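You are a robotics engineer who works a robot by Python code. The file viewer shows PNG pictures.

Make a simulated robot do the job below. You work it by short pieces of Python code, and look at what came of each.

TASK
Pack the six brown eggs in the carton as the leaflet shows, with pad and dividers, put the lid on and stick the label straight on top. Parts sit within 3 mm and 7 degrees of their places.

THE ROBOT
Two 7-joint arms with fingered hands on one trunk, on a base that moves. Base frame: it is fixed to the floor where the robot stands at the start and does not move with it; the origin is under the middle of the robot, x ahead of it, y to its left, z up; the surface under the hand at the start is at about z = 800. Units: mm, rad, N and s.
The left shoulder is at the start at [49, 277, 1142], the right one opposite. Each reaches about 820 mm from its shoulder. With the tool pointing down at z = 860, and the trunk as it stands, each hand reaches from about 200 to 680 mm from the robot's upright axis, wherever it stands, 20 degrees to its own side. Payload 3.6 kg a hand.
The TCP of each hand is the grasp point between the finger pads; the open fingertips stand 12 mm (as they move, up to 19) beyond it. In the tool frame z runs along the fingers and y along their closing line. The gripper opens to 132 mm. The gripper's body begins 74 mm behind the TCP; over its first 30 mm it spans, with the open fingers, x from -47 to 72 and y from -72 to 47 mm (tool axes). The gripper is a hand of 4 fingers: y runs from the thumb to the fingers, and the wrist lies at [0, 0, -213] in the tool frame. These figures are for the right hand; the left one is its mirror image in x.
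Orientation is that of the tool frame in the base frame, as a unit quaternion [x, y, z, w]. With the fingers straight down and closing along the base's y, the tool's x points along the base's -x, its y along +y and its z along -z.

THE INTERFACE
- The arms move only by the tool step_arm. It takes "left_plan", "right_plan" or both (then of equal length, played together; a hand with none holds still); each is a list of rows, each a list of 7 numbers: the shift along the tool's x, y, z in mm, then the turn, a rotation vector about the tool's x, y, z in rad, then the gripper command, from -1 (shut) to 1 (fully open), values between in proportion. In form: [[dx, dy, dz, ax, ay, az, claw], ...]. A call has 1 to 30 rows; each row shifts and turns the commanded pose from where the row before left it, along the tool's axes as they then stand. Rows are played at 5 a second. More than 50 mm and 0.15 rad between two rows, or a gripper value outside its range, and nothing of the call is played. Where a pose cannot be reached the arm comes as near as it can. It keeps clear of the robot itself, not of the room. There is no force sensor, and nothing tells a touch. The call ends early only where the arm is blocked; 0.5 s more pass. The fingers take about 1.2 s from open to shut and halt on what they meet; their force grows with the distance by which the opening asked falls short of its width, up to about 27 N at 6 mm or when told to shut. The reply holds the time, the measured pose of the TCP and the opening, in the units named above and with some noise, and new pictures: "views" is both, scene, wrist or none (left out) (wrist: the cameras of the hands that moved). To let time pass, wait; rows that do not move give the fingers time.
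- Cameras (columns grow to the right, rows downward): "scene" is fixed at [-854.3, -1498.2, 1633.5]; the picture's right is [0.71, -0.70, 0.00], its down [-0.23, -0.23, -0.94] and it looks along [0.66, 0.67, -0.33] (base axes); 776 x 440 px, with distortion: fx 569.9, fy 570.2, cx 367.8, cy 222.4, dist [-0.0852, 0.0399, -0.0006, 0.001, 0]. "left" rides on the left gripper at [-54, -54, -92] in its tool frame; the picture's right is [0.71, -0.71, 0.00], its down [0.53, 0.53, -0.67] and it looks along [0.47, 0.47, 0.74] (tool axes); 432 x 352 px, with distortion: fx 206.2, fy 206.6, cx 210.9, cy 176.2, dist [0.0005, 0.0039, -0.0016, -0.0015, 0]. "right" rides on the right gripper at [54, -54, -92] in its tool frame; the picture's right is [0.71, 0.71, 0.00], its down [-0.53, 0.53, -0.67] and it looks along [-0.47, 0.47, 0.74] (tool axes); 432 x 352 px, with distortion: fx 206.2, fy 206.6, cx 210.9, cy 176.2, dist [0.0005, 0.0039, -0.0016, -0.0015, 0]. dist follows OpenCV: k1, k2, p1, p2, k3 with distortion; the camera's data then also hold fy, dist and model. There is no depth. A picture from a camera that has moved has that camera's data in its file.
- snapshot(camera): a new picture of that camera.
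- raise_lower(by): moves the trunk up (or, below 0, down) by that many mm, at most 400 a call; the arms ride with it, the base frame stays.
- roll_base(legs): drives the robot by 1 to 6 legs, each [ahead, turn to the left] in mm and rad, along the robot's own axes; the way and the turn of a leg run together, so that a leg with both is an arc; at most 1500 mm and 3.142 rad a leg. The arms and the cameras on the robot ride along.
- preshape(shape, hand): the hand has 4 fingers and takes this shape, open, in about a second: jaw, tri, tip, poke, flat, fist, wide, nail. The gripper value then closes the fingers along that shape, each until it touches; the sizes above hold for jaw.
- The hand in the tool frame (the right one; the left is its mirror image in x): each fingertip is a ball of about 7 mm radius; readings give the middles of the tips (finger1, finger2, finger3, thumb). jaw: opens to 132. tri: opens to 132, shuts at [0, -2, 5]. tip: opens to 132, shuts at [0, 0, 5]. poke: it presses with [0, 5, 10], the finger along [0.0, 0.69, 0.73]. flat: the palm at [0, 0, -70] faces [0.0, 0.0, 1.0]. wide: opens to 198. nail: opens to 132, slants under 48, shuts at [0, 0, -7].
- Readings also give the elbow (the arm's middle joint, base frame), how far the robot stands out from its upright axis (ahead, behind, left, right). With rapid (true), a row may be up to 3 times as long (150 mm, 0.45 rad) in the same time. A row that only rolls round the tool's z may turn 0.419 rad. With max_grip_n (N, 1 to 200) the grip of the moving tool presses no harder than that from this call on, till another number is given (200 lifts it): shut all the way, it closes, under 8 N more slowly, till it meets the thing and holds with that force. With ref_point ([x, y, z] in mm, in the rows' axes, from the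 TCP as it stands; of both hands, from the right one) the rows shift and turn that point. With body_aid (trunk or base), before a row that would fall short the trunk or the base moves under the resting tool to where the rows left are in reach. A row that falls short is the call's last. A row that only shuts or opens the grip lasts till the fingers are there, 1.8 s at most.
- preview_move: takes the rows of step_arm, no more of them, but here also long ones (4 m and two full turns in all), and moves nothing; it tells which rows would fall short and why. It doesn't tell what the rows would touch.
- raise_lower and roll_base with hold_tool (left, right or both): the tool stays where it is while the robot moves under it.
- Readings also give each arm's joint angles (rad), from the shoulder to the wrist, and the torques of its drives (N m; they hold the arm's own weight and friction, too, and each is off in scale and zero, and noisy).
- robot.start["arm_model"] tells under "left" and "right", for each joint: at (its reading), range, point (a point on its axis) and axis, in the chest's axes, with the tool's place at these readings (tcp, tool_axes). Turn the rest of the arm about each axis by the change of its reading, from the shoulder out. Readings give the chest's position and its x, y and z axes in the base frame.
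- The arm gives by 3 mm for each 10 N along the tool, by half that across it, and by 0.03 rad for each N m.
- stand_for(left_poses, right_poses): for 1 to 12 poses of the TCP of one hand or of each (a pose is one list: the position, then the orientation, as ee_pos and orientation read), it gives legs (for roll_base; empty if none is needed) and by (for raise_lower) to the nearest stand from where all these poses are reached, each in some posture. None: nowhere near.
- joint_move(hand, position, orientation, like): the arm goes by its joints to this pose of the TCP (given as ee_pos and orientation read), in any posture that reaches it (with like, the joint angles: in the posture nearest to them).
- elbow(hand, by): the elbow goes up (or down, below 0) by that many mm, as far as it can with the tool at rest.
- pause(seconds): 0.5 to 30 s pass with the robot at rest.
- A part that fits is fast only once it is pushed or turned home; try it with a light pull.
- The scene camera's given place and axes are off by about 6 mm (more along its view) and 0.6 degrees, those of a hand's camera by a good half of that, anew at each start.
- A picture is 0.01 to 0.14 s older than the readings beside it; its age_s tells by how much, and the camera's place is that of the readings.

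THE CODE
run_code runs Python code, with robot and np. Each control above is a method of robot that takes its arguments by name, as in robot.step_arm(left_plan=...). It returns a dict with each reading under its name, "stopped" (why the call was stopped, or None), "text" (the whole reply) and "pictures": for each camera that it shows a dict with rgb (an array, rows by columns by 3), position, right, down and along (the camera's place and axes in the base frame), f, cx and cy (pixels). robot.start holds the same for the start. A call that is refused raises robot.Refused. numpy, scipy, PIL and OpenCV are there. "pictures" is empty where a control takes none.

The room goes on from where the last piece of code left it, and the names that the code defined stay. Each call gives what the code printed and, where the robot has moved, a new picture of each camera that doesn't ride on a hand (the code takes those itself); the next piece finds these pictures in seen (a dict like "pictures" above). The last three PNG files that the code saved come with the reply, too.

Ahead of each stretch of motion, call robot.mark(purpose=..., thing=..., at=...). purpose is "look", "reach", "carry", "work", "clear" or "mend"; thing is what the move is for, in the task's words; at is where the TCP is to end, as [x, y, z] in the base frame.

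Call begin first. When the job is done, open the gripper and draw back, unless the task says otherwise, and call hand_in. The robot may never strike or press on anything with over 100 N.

Request:
begin()

```text
The code runs in /workdir/runs/start0.
t: 0.0
left_ee_pos: [483.8, 232.1, 1098.1]
left_orientation: [0.0, 1.0, 0.0, -0.001]
left_finger_gap: 131.5
left_shape: jaw
left_fingertips: [[-73.0, 0.2, 4.4], [-0.3, 74.0, 5.9], [73.1, -0.8, 5.6], [-0.1, -72.9, 4.6]]
left_joint angles: [1.574, 0.965, -0.927, 1.557, -1.408, 1.953, -0.59]
left_joint torques: [14.32, 3.32, 5.8, -1.99, 0.15, 0.02, -0.19]
left_elbow: [313.2, 437.2, 1199.3]
right_ee_pos: [504.6, -284.7, 1062.2]
right_orientation: [-0.001, 1.0, -0.001, 0.0]
right_finger_gap: 132.0
right_shape: jaw
right_fingertips: [[72.3, -0.1, 5.3], [0.6, 72.3, 4.9], [-72.4, 0.0, 4.9], [0.1, -72.8, 5.0]]
right_joint angles: [1.382, 0.969, -0.757, 1.513, 1.559, -2.011, -0.747]
right_joint torques: [12.4, 5.28, 4.73, 0.37, -0.06, -0.19, 0.07]
right_elbow: [306.6, -456.0, 1154.1]
trunk travel left (down, up): [-400.0, 276.0]
robot x, y, heading: [-3.3, -6.0, 0.001]
stands out: [585.0, 250.0, 511.0, 532.0]
chest position: [9.8, 0.1, 1122.1]
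chest axes: [[0.9992, 0.0, -0.039], [0.0, 1.0, 0.0], [0.039, 0.0, 0.9992]]
at 0 s; pictures: scene
```

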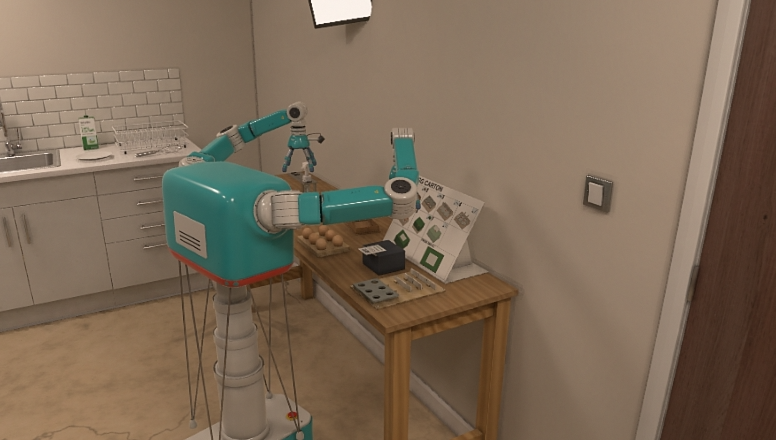

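```python
from PIL import Image
import cv2
print(robot.start.keys())
P={}
for c in ['scene','left','right']:
    r=robot.snapshot(camera=c)
    p=r['pictures'][c]; P[c]=p
    print({k:v for k,v in p.items() if k!='rgb'})
Image.fromarray(P['scene']['rgb'][140:340,260:540]).resize((1400,1000),Image.BICUBIC).save('s.png')
for c in ['left','right']:
    Image.fromarray(P[c]['rgb']).resize((1296,1056),Image.BICUBIC).save(c+'.png')
print(robot.start['arm_model'])
```

```text
dict_keys(['stopped', 'text', 't', 'left_ee_pos', 'left_orientation', 'left_finger_gap', 'left_shape', 'left_fingertips', 'left_joint angles', 'left_joint torques', 'left_elbow', 'right_ee_pos', 'right_orientation', 'right_finger_gap', 'right_shape', 'right_fingertips', 'right_joint angles', 'right_joint torques', 'right_elbow', 'trunk travel left (down, up)', 'robot x, y, heading', 'stands out', 'chest position', 'chest axes', 'pictures', 'arm_model'])
{'position': array([ -854.3, -1498.2,  1633.5]), 'right': array([ 0.7107, -0.7035,  0.    ]), 'down': array([-0.2324, -0.2348, -0.9439]), 'along': array([ 0.664 ,  0.6708, -0.3303]), 'f': 569.9, 'cx': 367.8, 'cy': 222.4, 'fy': 570.2, 'dist': array([-0.0852,  0.0399, -0.0006,  0.001 ,  0.    ]), 'model': 'radial', 'age_s': 0.099}
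{'position': array([ 537.6,  179.4, 1189.4]), 'right': array([-7.075e-01, -7.068e-01,  5.000e-04]), 'down': array([-0.5257,  0.5266,  0.6681]), 'along': array([-0.4724,  0.4724, -0.7441]), 'f': 206.2, 'cx': 210.9, 'cy': 176.2, 'fy': 206.6, 'dist': array([ 0.0005,  0.0039, -0.0016, -0.0015,  0.    ]), 'model': 'radial', 'age_s': 0.052}
{'position': array([ 448.9, -338.4, 1154.8]), 'right': array([-0.7071,  0.7071, -0.0012]), 'down': array([0.5257, 0.5268, 0.6679]), 'along': array([ 0.4729,  0.4717, -0.7443]), 'f': 206.2, 'cx': 210.9, 'cy': 176.2, 'fy': 206.6, 'dist': array([ 0.0005,  0.0039, -0.0016, -0.0015,  0.    ]), 'model': 'radial', 'age_s': 0.053}
{'left': {'at': [1.57429, 0.96464, -0.92642, 1.55648, -1.409, 1.95285, -0.59062], 'range': [[-1.15192, 2.96706], [-0.40143, 2.56563], [-2.56563, 2.56563], [0.03491, 2.51327], [-2.86234, 2.86234], [-2.00713, 2.00713], [-3.00197, 3.00197]], 'point': [[18.8, 214.6, 1.5], [38.9, 276.7, 20.8], [112.5, 331.7, 38.1], [298.7, 437.5, 90.1], [367.7, 384.0, 131.5], [465.9, 233.0, 208.4], [468.1, 233.0, 153.5]], 'axis': [[0.0003, -0.9553, -0.2955], [-0.0045, -0.2955, 0.9553], [-0.7869, -0.5885, -0.1857], [0.3743, -0.2158, -0.9019], [-0.5018, 0.7707, -0.3927], [0.83, 0.5569, 0.0325], [-0.0391, 0.0, 0.9992]], 'slides': [False, False, False, False, False, False, False], 'tcp': [474.3, 233.0, -4.3], 'tool_axes': [[-0.9992, -0.0001, -0.0391], [-0.0001, 1.0, 0.0], [0.0391, 0.0, -0.9992]]}, 'right': {'at': [1.38282, 0.96883, -0.75677, 1.51355, 1.55858, -2.01097, -0.7463], 'range': [[-1.15192, 2.96706], [-0.40143, 2.56563], [-2.56563, 2.56563], [0.03491, 2.51327], [-2.86234, 2.86234], [-2.00713, 2.00713], [-3.00197, 3.00197]], 'point': [[18.8, -214.6, 1.5], [38.5, -277.8, 17.1], [110.7, -337.3, 21.2], [295.1, -455.6, 43.9], [371.6, -414.0, 85.9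], [488.5, -283.9, 173.9], [490.7, -283.9, 118.9]], 'axis': [[-0.0003, -0.9553, 0.2955], [-0.1859, -0.2903, -0.9387], [0.7707, -0.6356, 0.044], [-0.3155, -0.3208, 0.8931], [0.5967, 0.6647, 0.4496], [0.7339, -0.6786, 0.0292], [0.0394, -0.0004, -0.9992]], 'slides': [False, False, False, False, False, False, False], 'tcp': [496.9, -284.0, -38.8], 'tool_axes': [[-0.9992, -0.0005, -0.0394], [-0.0005, 1.0, -0.0004], [0.0394, -0.0004, -0.9992]]}}
at 0 s; pictures: s.png, left.png, right.png
```

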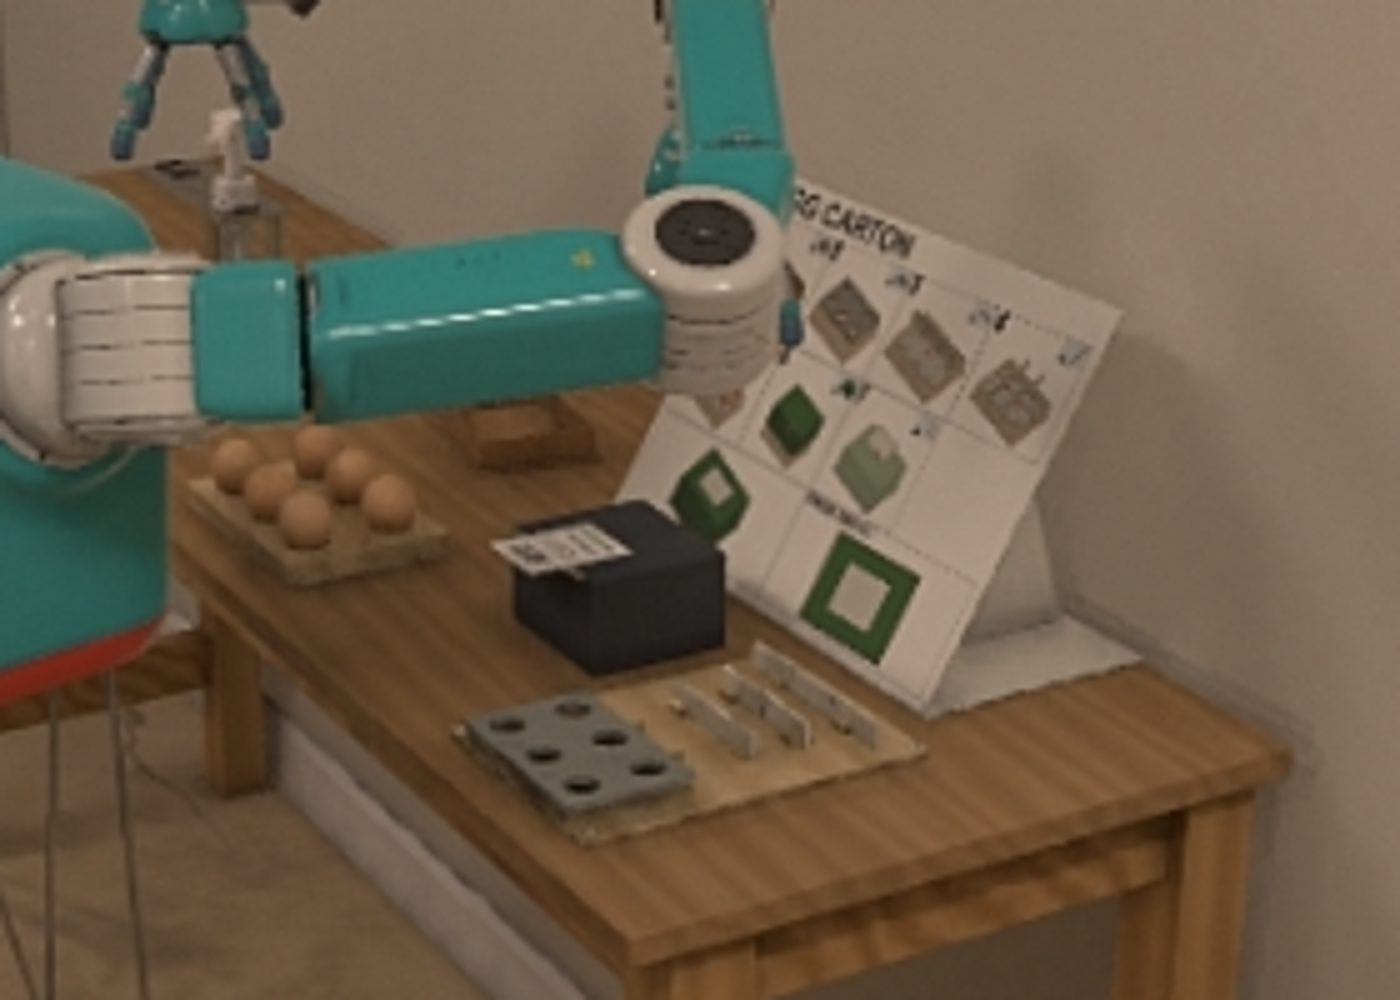

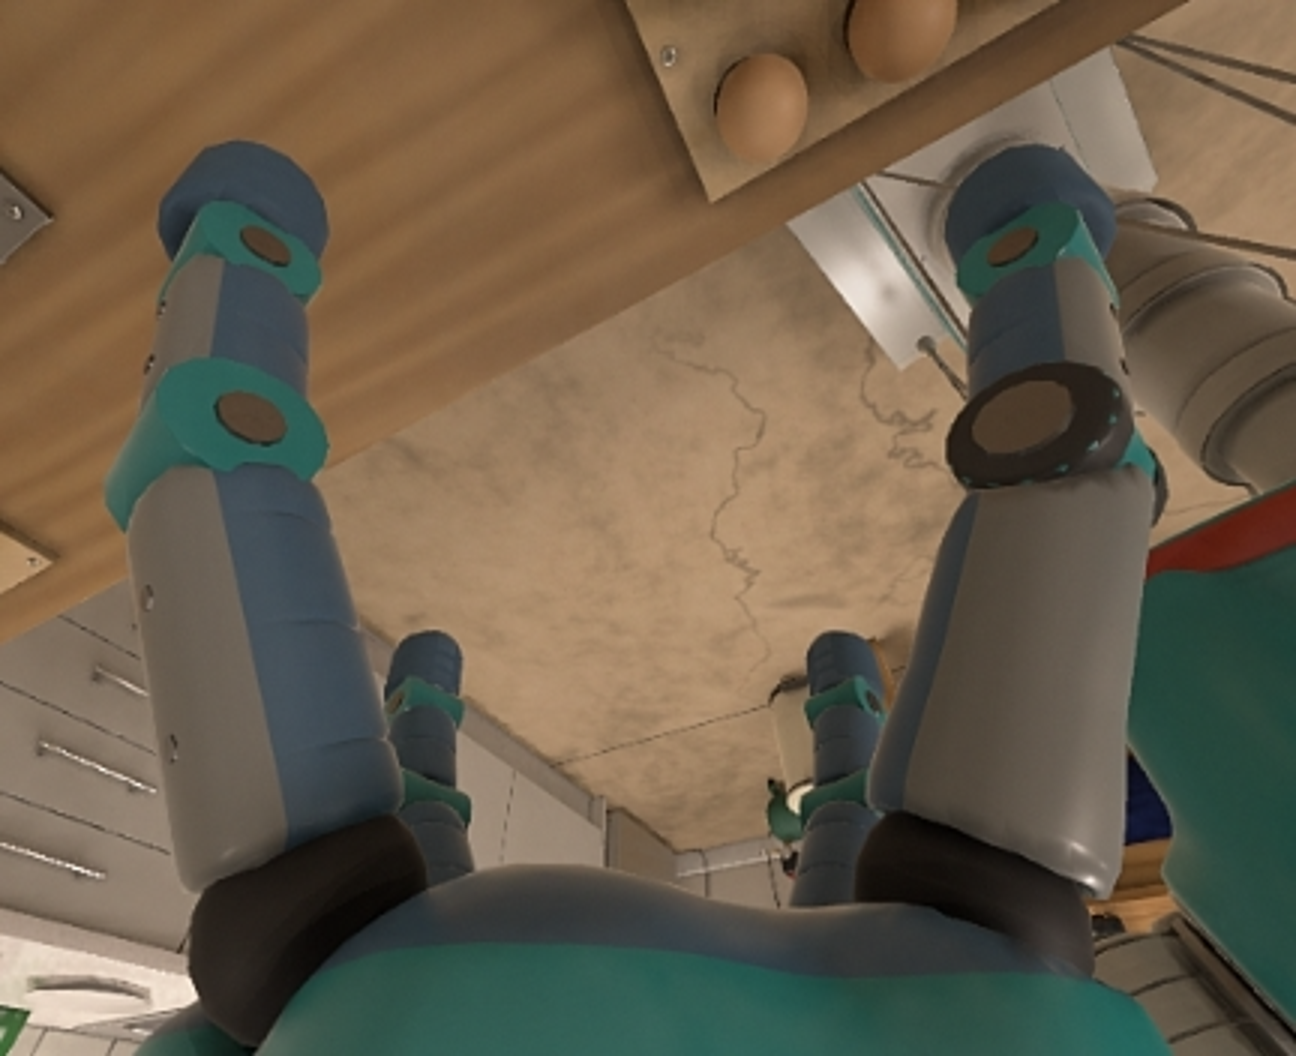

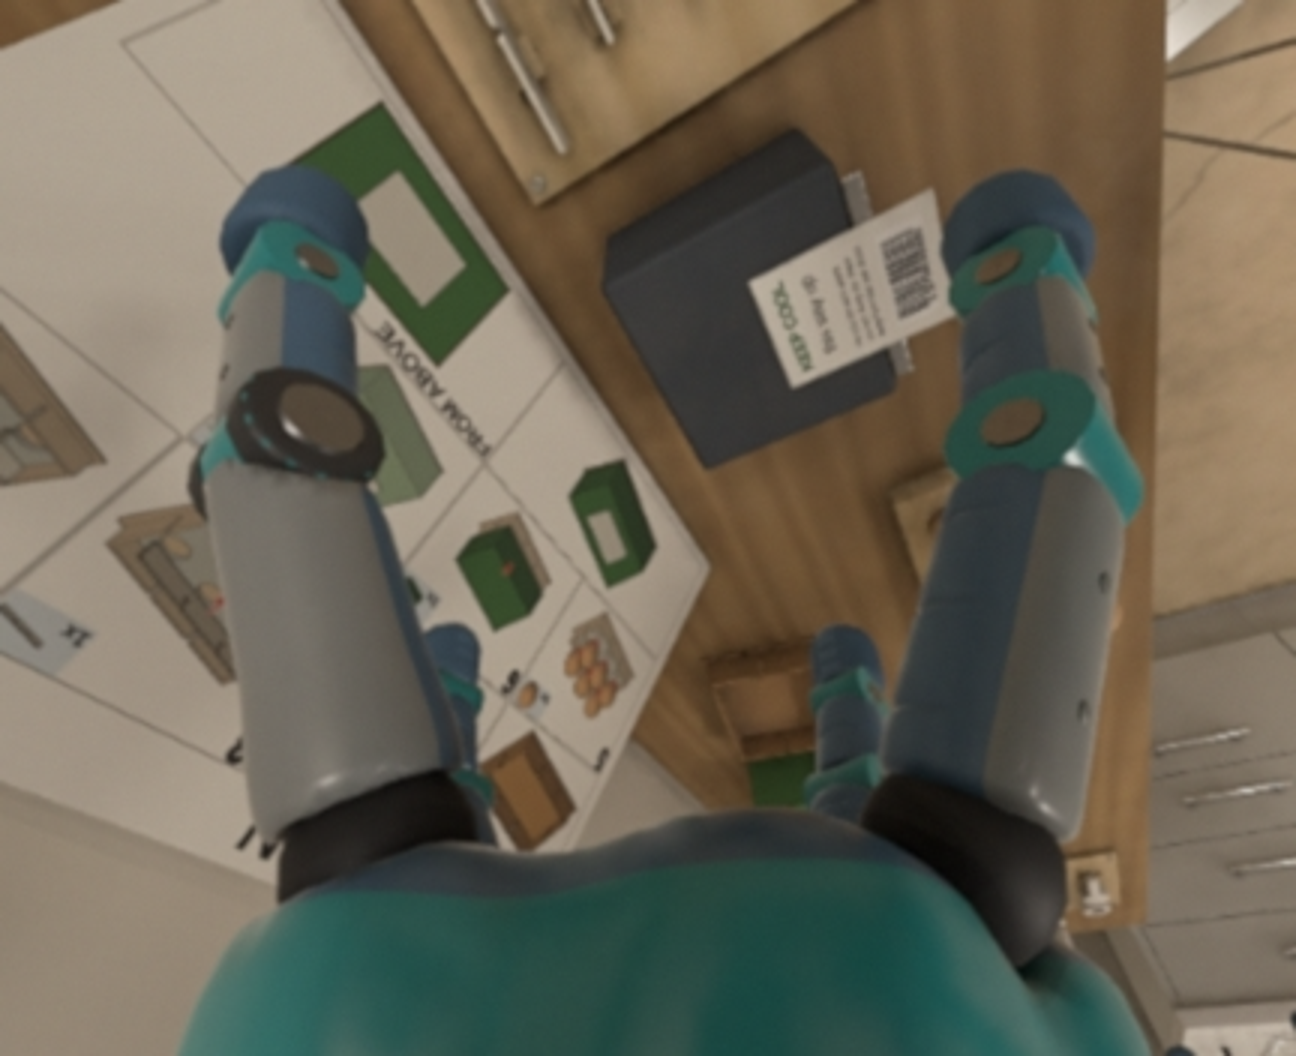

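```python
from scipy.spatial.transform import Rotation as Rot
def Kof(p): return np.array([[p['f'],0,p['cx']],[0,p.get('fy',p['f']),p['cy']],[0,0,1.]])
def Rof(p):
    R=np.array([p['right'],p['down'],p['along']],float)
    u,s,vt=np.linalg.svd(R); return u@vt
def proj(p,X):
    X=np.asarray(X,float).reshape(-1,3)
    Y=(X-p['position'])@Rof(p).T
    x=Y[:,0]/Y[:,2]; y=Y[:,1]/Y[:,2]
    k1,k2,p1,p2,k3=p['dist']
    r2=x*x+y*y; f=1+k1*r2+k2*r2*r2+k3*r2**3
    xd=x*f+2*p1*x*y+p2*(r2+2*x*x); yd=y*f+p1*(r2+2*y*y)+2*p2*x*y
    o=np.stack([p['f']*xd+p['cx'],p['fy']*yd+p['cy']],1)
    o[Y[:,2]<=1]=-1e4
    return o
def ray(p,uv):
    n=cv2.undistortPoints(np.array(uv,float).reshape(-1,1,2),Kof(p),np.array(p['dist'],float)).reshape(-1,2)
    d=np.c_[n,np.ones(len(n))]@Rof(p)
    return d/np.linalg.norm(d,axis=1)[:,None]
def onz(p,uv,z):
    d=ray(p,uv); t=(z-p['position'][2])/d[:,2]
    return p['position']+d*t[:,None]
def tri(obs):
    A=np.zeros((3,3));b=np.zeros(3)
    for p,uv in obs:
        d=ray(p,uv)[0]; M=np.eye(3)-np.outer(d,d); A+=M;b+=M@p['position']
    X=np.linalg.solve(A,b)
    return X,[np.round(proj(p,X)[0]-uv,1) for p,uv in obs]
def ortho(p,z,x0,x1,y0,y1,s=3,grid=20,name=None):
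    # picture up = +x, picture left = +y
    H=int((x1-x0)*s);W=int((y1-y0)*s)
    xs=x1-(np.arange(H)+.5)/s; ys=y1-(np.arange(W)+.5)/s
    X,Y=np.meshgrid(xs,ys,indexing='ij')
    uv=proj(p,np.stack([X,Y,np.full_like(X,z)],-1)).reshape(H,W,2).astype(np.float32)
    im=cv2.remap(p['rgb'],uv[...,0],uv[...,1],cv2.INTER_CUBIC)
    im=np.ascontiguousarray(im)
    if grid:
        for x in np.arange(np.ceil(x0/grid)*grid,x1,grid):
            v=int((x1-x)*s); cv2.line(im,(0,v),(8,v),(0,255,255),1); cv2.putText(im,str(int(x)),(10,v+4),0,.4,(0,255,255),1)
            for y in np.arange(np.ceil(y0/grid)*grid,y1,grid):
                cv2.circle(im,(int((y1-y)*s),v),1,(0,255,255),-1)
        for y in np.arange(np.ceil(y0/grid)*grid,y1,grid):
            u=int((y1-y)*s); cv2.line(im,(u,0),(u,8),(0,255,255),1); cv2.putText(im,str(int(y)),(u-14,20),0,.4,(0,255,255),1)
    if name: Image.fromarray(im).save(name)
    return im
def zoom(p,u0,u1,v0,v1,s,name=None,gain=1.0,tick=10):
    im=p['rgb'][v0:v1,u0:u1].astype(np.float32)*gain
    im=cv2.resize(np.clip(im,0,255).astype(np.uint8),None,fx=s,fy=s,interpolation=cv2.INTER_CUBIC)
    if tick:
        for u in range((u0//tick+1)*tick,u1,tick):
            x=int((u-u0+.5)*s); cv2.line(im,(x,0),(x,6),(0,255,255),1); cv2.putText(im,str(u),(x-12,18),0,.4,(0,255,255),1)
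        for v in range((v0//tick+1)*tick,v1,tick):
            y=int((v-v0+.5)*s); cv2.line(im,(0,y),(6,y),(0,255,255),1); cv2.putText(im,str(v),(8,y+4),0,.4,(0,255,255),1)
    if name: Image.fromarray(im).save(name)
    return im
def avg(cam,n=4):
    ps=[robot.snapshot(camera=cam)['pictures'][cam] for i in range(n)]
    p=dict(ps[-1]); p['rgb']=np.mean([q['rgb'] for q in ps],0).round().astype(np.uint8)
    for k in ['position','right','down','along']: p[k]=np.mean([q[k] for q in ps],0)
    return p
S0=avg('scene',8); L0=avg('left');R0=avg('right')
ortho(S0,800,200,900,-700,700,1.1,50,'a.png')
ortho(R0,800,250,900,-450,450,1.5,50,'b.png')
ortho(L0,800,250,900,-100,800,1.5,50,'c.png')
print(robot.snapshot(camera='scene').get('t'))
```

```text
None
at 0 s; pictures: a.png, b.png, c.png
```

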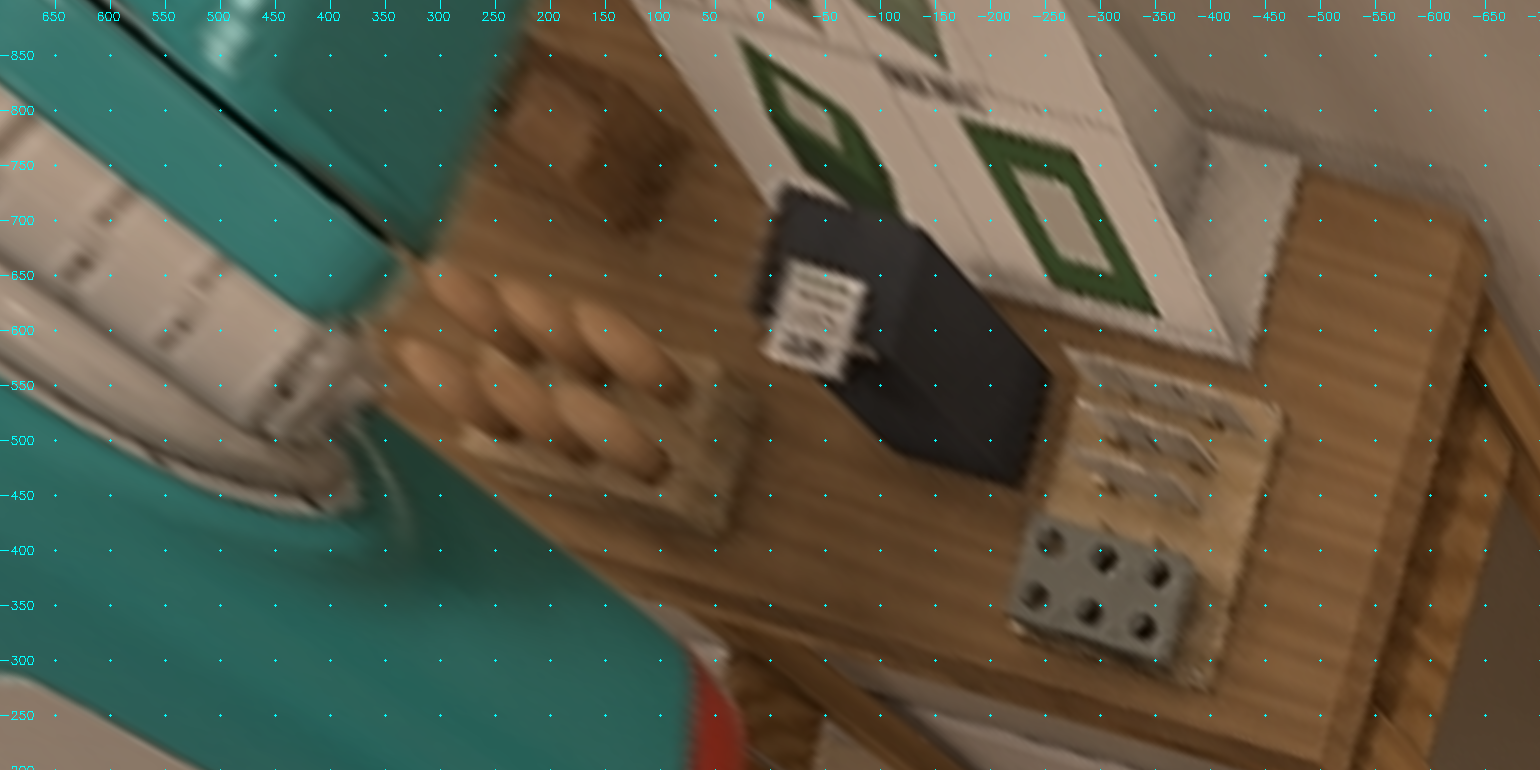

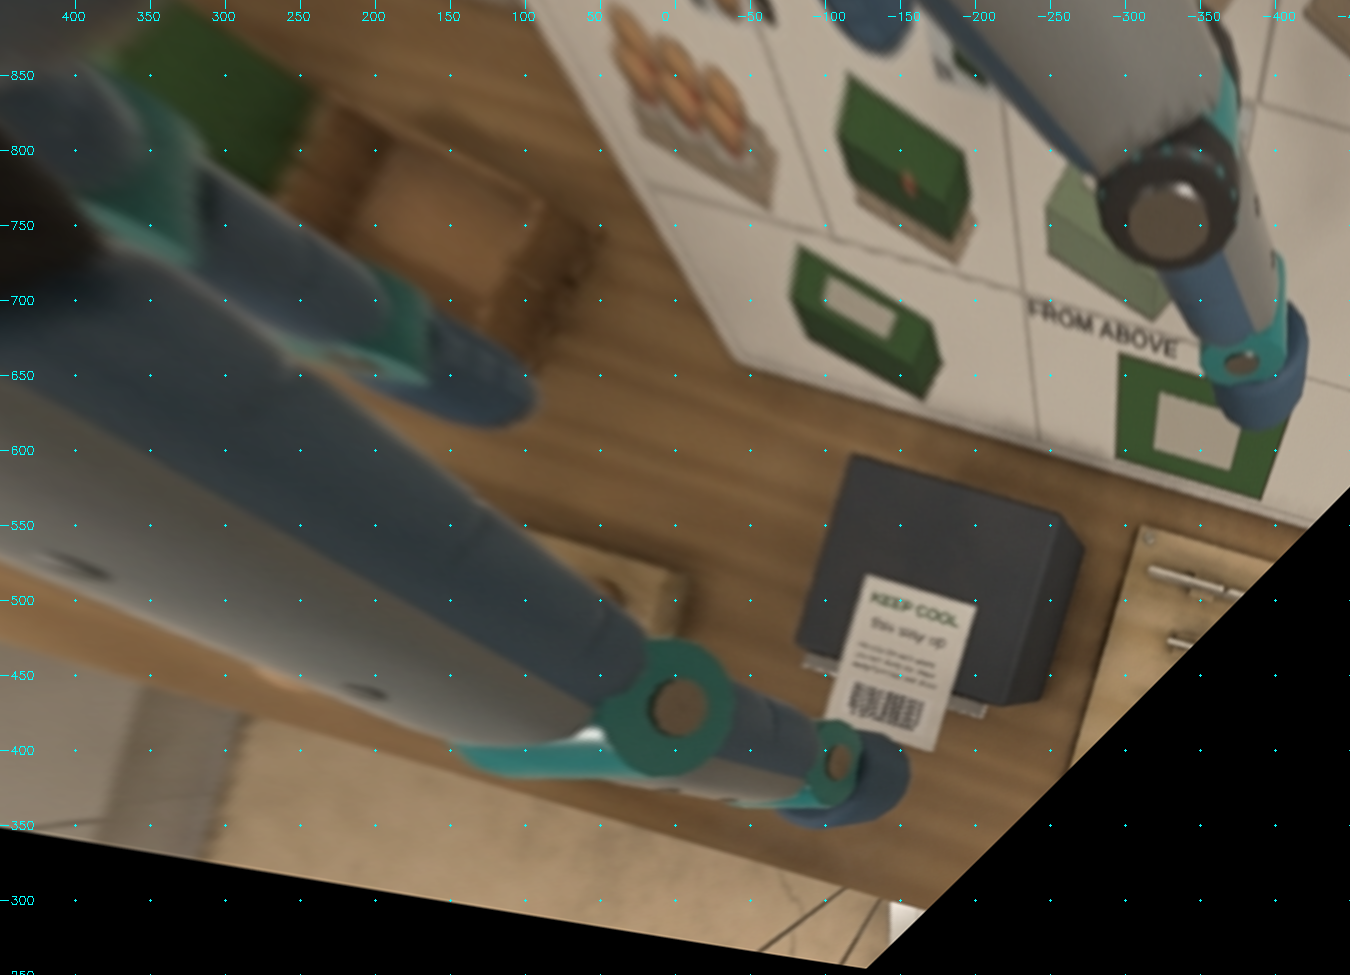

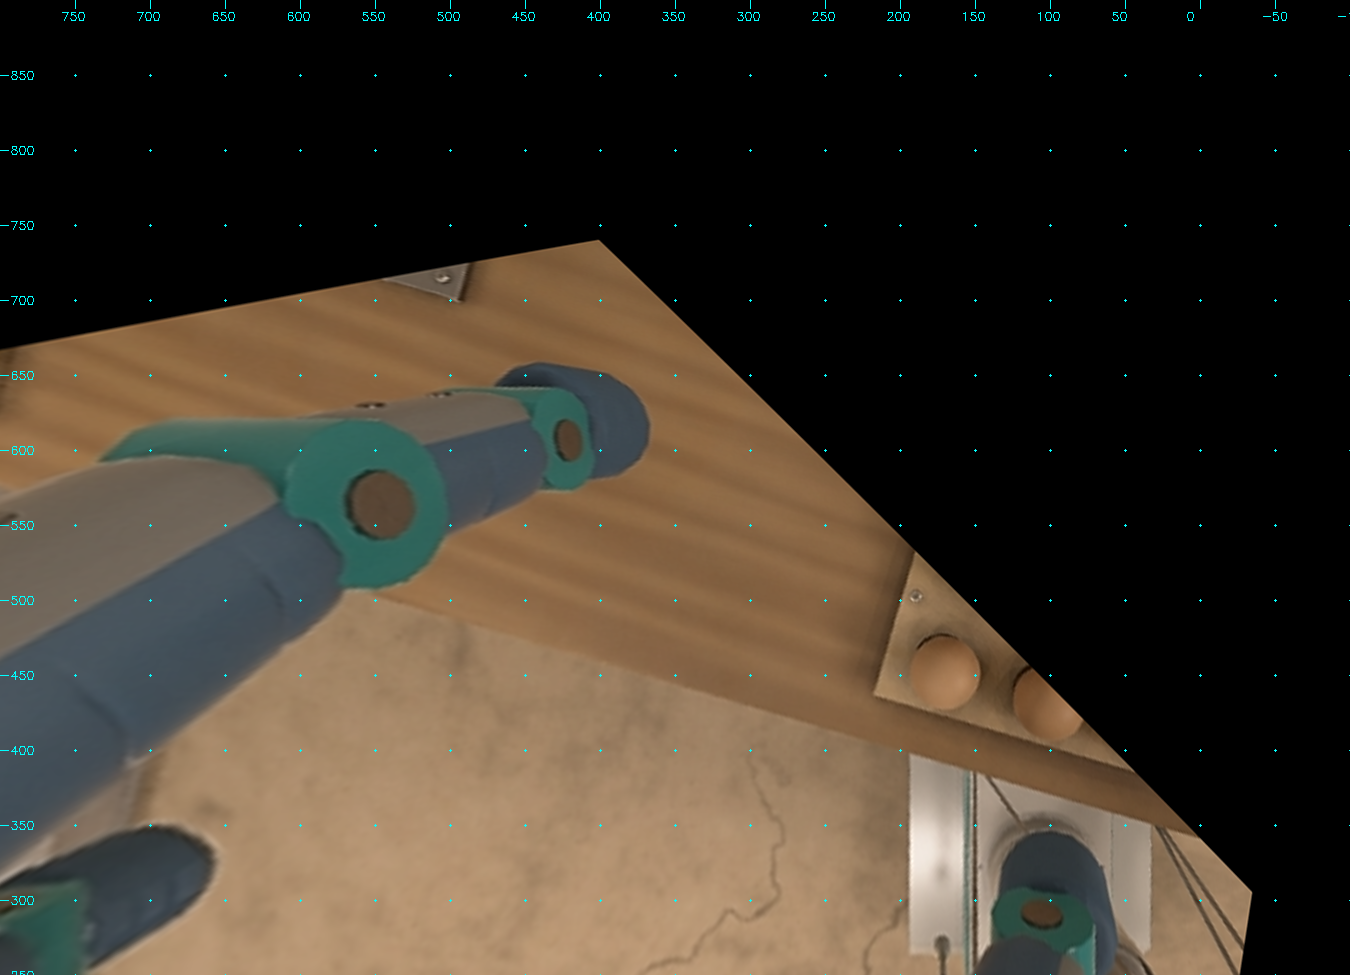

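```python
S0=avg('scene',16)
zoom(S0,380,490,170,290,10,'a.png',1.3)
zoom(R0,0,250,0,300,5,'b.png',1.2,20)
zoom(S0,340,455,255,315,13,'c.png',1.3)
```

```text
at 0 s; pictures: a.png, b.png, c.png
```

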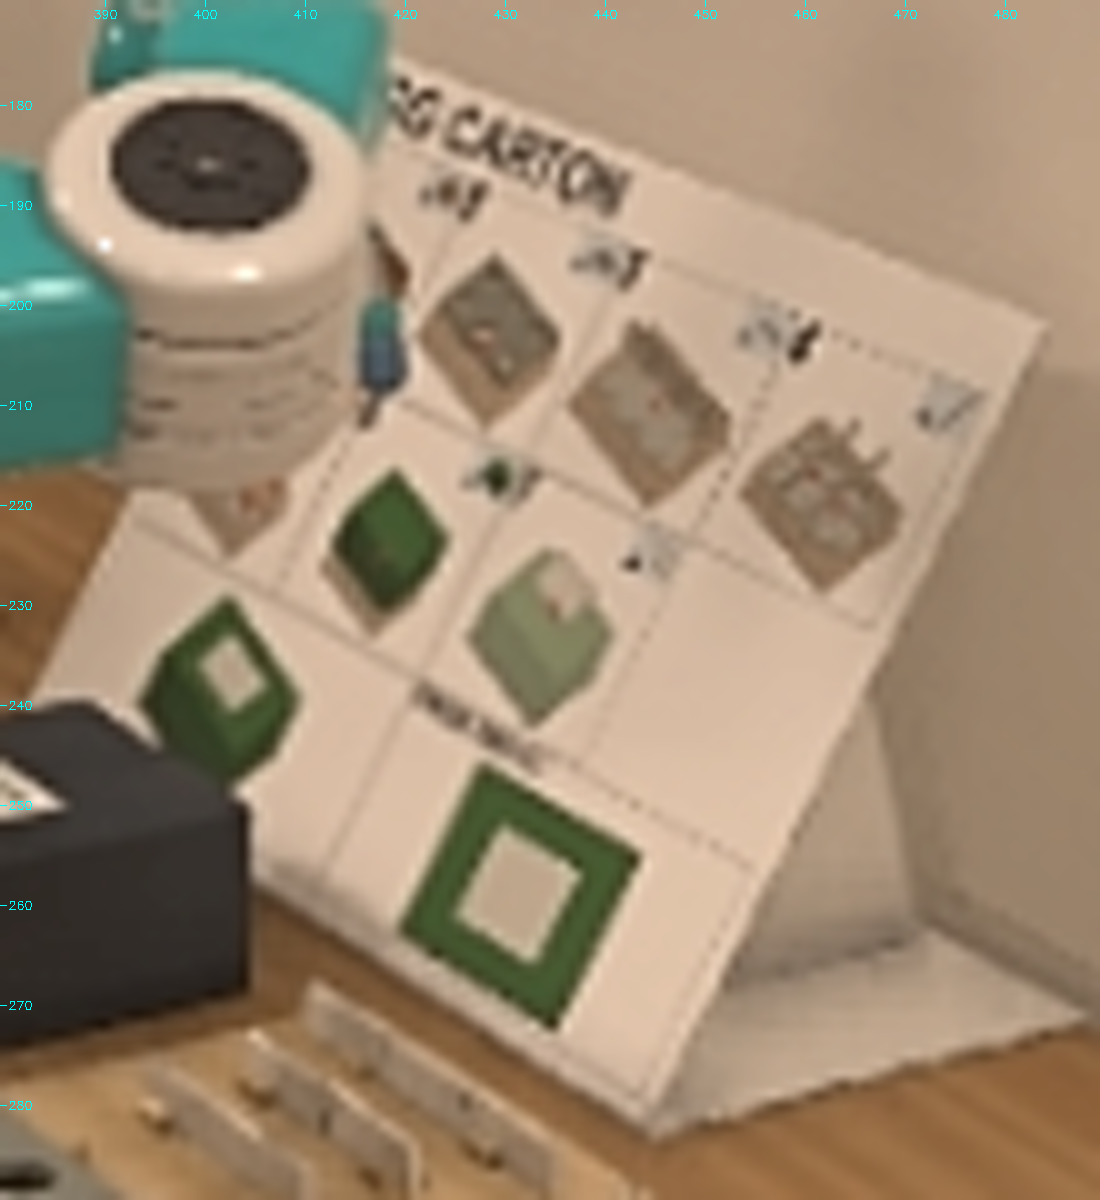

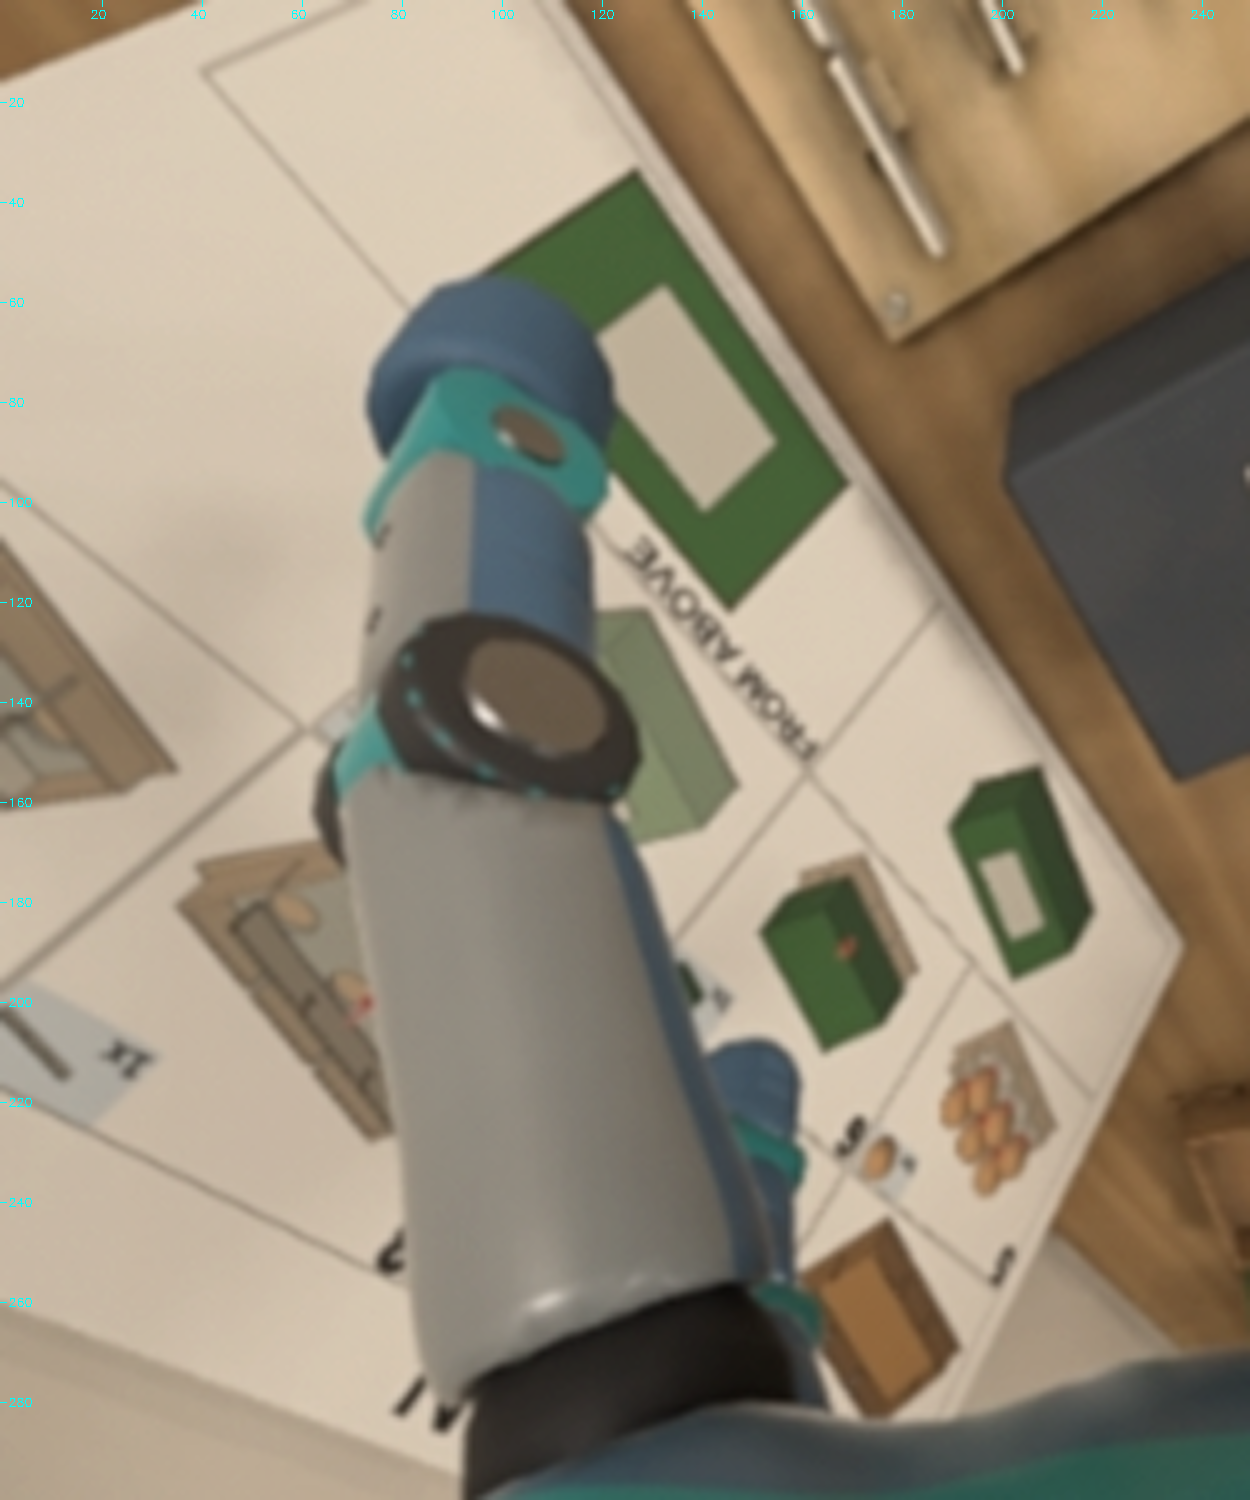

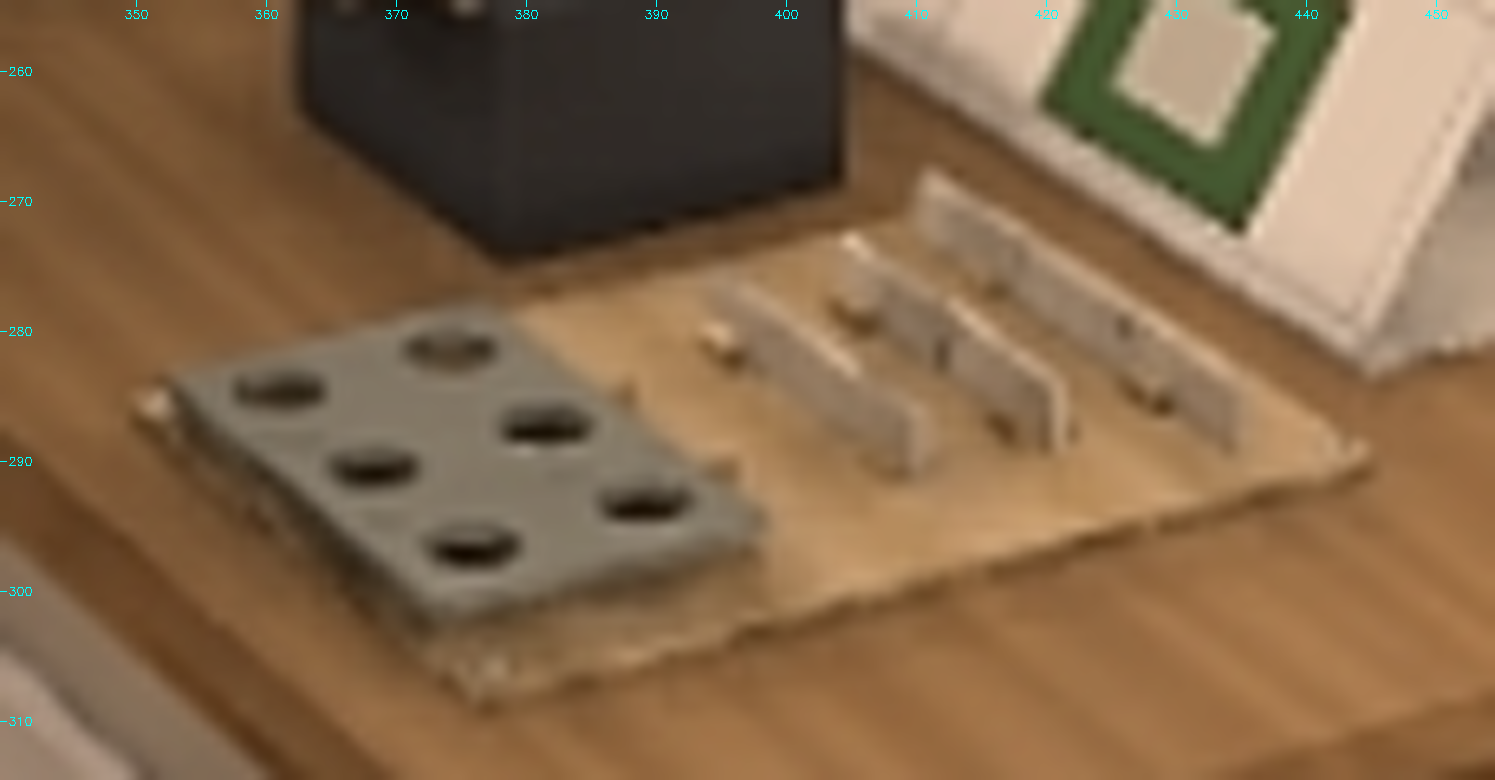

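```python
zoom(S0,130,420,230,440,5,'a.png',1.3,20)
zoom(S0,240,400,90,270,7,'b.png',1.3,10)
TH=np.radians(-16.2)
def Rdown(yaw):  # tool down; yaw 0 = start orientation
    return Rot.from_euler('z',yaw)*Rot.from_quat([0,1,0,0])
def pose(p,R): return list(map(float,p))+list(map(float,R.as_quat()))
r=robot.stand_for(left_poses=[pose([760,260,880],Rdown(TH)),pose([700,120,880],Rdown(TH)),pose([460,100,850],Rdown(TH))],right_poses=[pose([700,120,830],Rdown(TH)),pose([700,120,920],Rdown(TH)),pose([340,-330,830],Rdown(TH)),pose([500,-380,830],Rdown(TH))])
print(r)
# leaflet corners
print(tri([(S0,(422,247.8)),(R0,(161.3,153))]))
print(tri([(S0,(427.5,245.5)),(R0,(145.5,121.5))]))
print(tri([(S0,(419.3,262.5)),(R0,(169,96))]))
print(tri([(S0,(435,272.5)),(R0,(127,33))]))
print(onz(S0,[(444.5,283)],800))
```

```text
{'stopped': None, 'text': 'legs: [[0.0, 0.464], [335.4, 0.0], [0.0, -0.464]]\nby: 100.0', 'legs': [[0.0, 0.464], [335.4, 0.0], [0.0, -0.464]], 'by': 100.0, 'pictures': {}}
(array([ 666.97017892, -247.25836169,  848.34929679]), [array([ 0.1, -0. ]), array([ 0.3, -0.1])])
(array([ 614.53960402, -309.38956241,  887.91867244]), [array([-1.2,  0.4]), array([-3.1,  0.6])])
(array([ 585.16190081, -300.0493314 ,  829.45260097]), [array([-0.9,  0.2]), array([-2. ,  0.1])])
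(array([ 560.79275139, -389.77485517,  826.09331991]), [array([-1.3,  0.4]), array([-3.6,  0.3])])
[[ 567.64976262 -432.54148589  800.        ]]
at 0 s; pictures: scene, a.png, b.png
```

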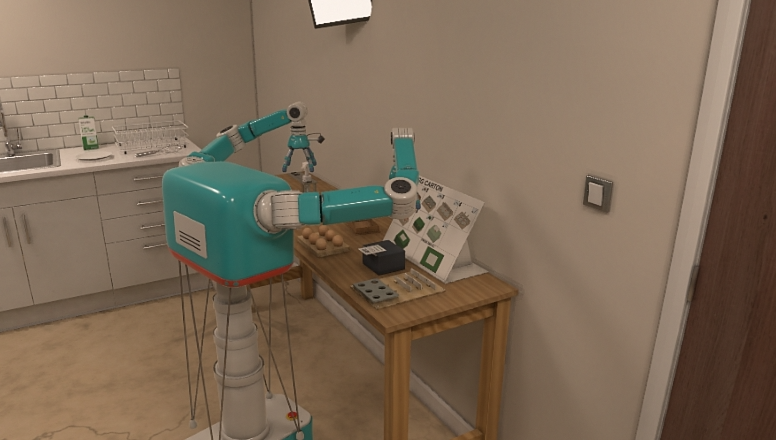

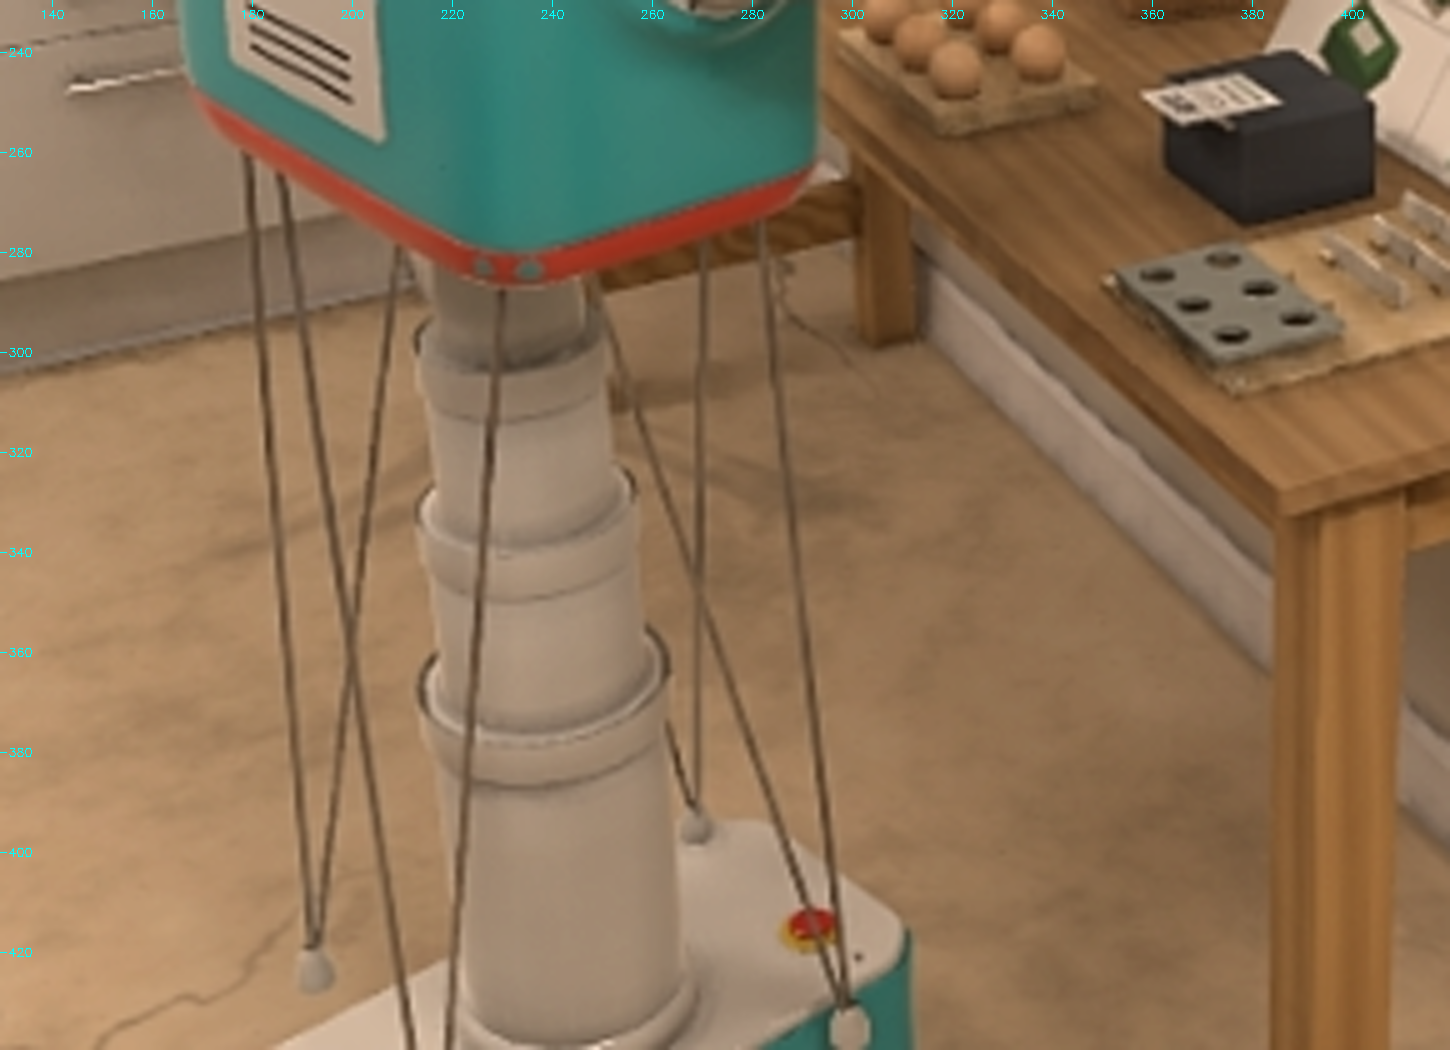

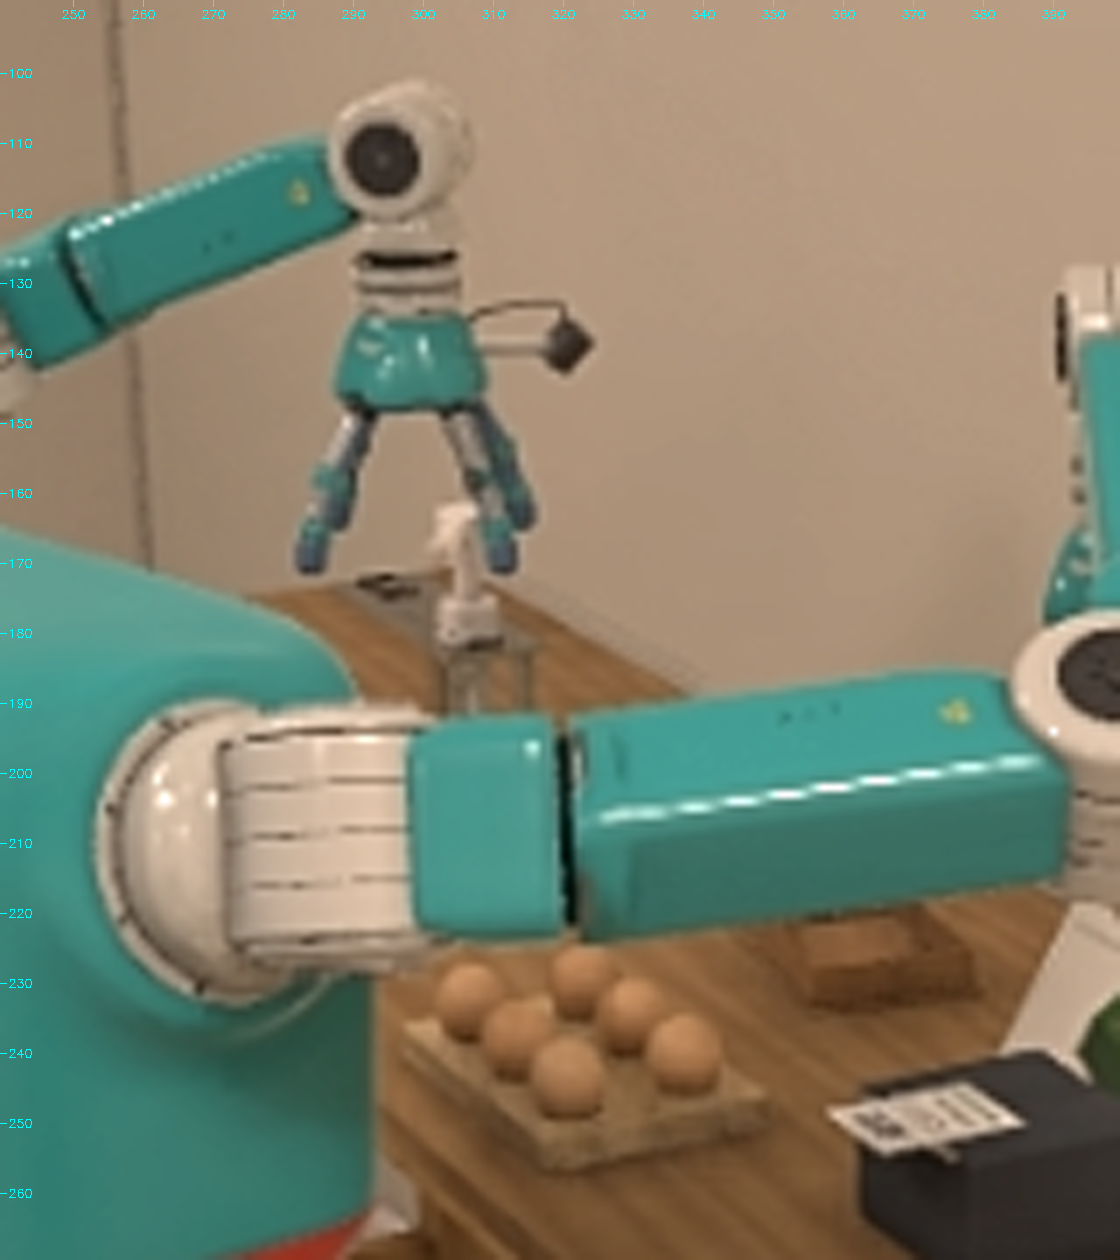

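```python
from scipy.optimize import least_squares
f=lambda q:(proj(S0,[[q[0]+q[3],-q[1]+q[4],q[2]],[q[0]+q[3],q[1]+q[4],q[2]],[-q[0]+q[3],q[1]+q[4],q[2]]])-np.array([[299,435],[268.5,394.5],[192.5,423.5]])).ravel()
s=least_squares(f,[200,150,200,0,0]);print('anchors',s.x,s.fun)
# trunk lower corners (front right, rear right, rear left)
f=lambda q:(proj(S0,[[q[0],-q[1],q[2]],[q[3],-q[1],q[2]],[q[3],q[1],q[2]]])-np.array([[296,266],[232,290],[164,252]])).ravel()
s=least_squares(f,[130,200,950,-130]);print('trunk',s.x,s.fun)
# leaflet top right corner: plane u const
U=np.array([np.cos(TH),np.sin(TH),0]);V=np.array([-np.sin(TH),np.cos(TH),0])
b=onz(S0,[(444.5,283)],800)[0]
d=ray(S0,(484,202))[0]; t=((b-S0['position'])@V)/(d@V); top=S0['position']+t*d
print(b,top,b@U,b@V,top@U)
print('bottle',onz(S0,[(305,162)],1000),onz(S0,[(305,162)],950))
AM=robot.start['arm_model']
def fk(hand,q):
    m=AM[hand]; R=np.eye(3); t=np.zeros(3); pts=[]
    for i in range(7):
        a=np.array(m['axis'][i]);a=a/np.linalg.norm(a);p=np.array(m['point'][i])
        Ri=Rot.from_rotvec(a*(q[i]-m['at'][i])).as_matrix()
        pts.append(R@p+t)
        t=R@(p-Ri@p)+t; R=R@Ri
    return R@np.array(m['tcp'])+t, R@np.array(m['tool_axes']).T, pts
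for h in ['left','right']:
    p,R,pts=fk(h,robot.start[h+'_joint angles'])
    C=np.array(robot.start['chest axes']).T
    print(C@p+robot.start['chest position'],robot.start[h+'_ee_pos'],np.round(C@R,3))
    print([np.linalg.norm(pts[i]-pts[j]).round() for i,j in [(1,3),(3,5),(0,1),(1,5)]])
print(robot.start['text'])
```

```text
anchors [   23.83993216    22.68819428  1404.06035328  -709.16315039
 -1249.87467612] [ 4.7863813  -6.33574758 -8.15835487  1.16050559  2.66582876  5.26485584]
trunk [ 116.91719807  205.16353505  928.07674087 -115.15462971] [ 0.32616414  0.91310338 -0.90316384  0.18880845  0.71864384 -1.20449669]
[ 567.64976262 -432.54148589  800.        ] [ 710.10257631 -473.92785408 1066.27353   ] 665.7857102774701 -256.9976225721754 814.1286764102902
bottle [[ 825.21907896  630.65413977 1000.        ]] [[957.77780658 798.67735523 950.        ]]
[ 483.2858272   233.19966287 1099.04056208] [483.8, 232.1, 1098.1] [[-1.    -0.    -0.001]
 [-0.     1.     0.   ]
 [ 0.001  0.    -1.   ]]
[np.float64(313.0), np.float64(289.0), np.float64(68.0), np.float64(468.0)]
[ 504.72363683 -284.13986275 1063.52820785] [504.6, -284.7, 1062.2] [[-1.    -0.    -0.001]
 [-0.     1.    -0.   ]
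 [ 0.001 -0.    -1.   ]]
[np.float64(313.0), np.float64(289.0), np.float64(68.0), np.float64(477.0)]
t: 0.0
left_ee_pos: [483.8, 232.1, 1098.1]
left_orientation: [0.0, 1.0, 0.0, -0.001]
left_finger_gap: 131.5
left_shape: jaw
left_fingertips: [[-73.0, 0.2, 4.4], [-0.3, 74.0, 5.9], [73.1, -0.8, 5.6], [-0.1, -72.9, 4.6]]
left_joint angles: [1.574, 0.965, -0.927, 1.557, -1.408, 1.953, -0.59]
left_joint torques: [14.32, 3.32, 5.8, -1.99, 0.15, 0.02, -0.19]
left_elbow: [313.2, 437.2, 1199.3]
right_ee_pos: [504.6, -284.7, 1062.2]
right_orientation: [-0.001, 1.0, -0.001, 0.0]
right_finger_gap: 132.0
right_shape: jaw
right_fingertips: [[72.3, -0.1, 5.3], [0.6, 72.3, 4.9], [-72.4, 0.0, 4.9], [0.1, -72.8, 5.0]]
right_joint angles: [1.382, 0.969, -0.757, 1.513, 1.559, -2.011, -0.747]
right_joint torques: [12.4, 5.28, 4.73, 0.37, -0.06, -0.19, 0.07]
right_elbow: [306.6, -456.0, 1154.1]
trunk travel left (down, up): [-400.0, 276.0]
robot x, y, heading: [-3.3, -6.0, 0.001]
stands out: [585.0, 250.0, 511.0, 532.0]
chest position: [9.8, 0.1, 1122.1]
chest axes: [[0.9992, 0.0, -0.039], [0.0, 1.0, 0.0], [0.039, 0.0, 0.9992]]
at 0 s; pictures: none, as the robot has not moved
```

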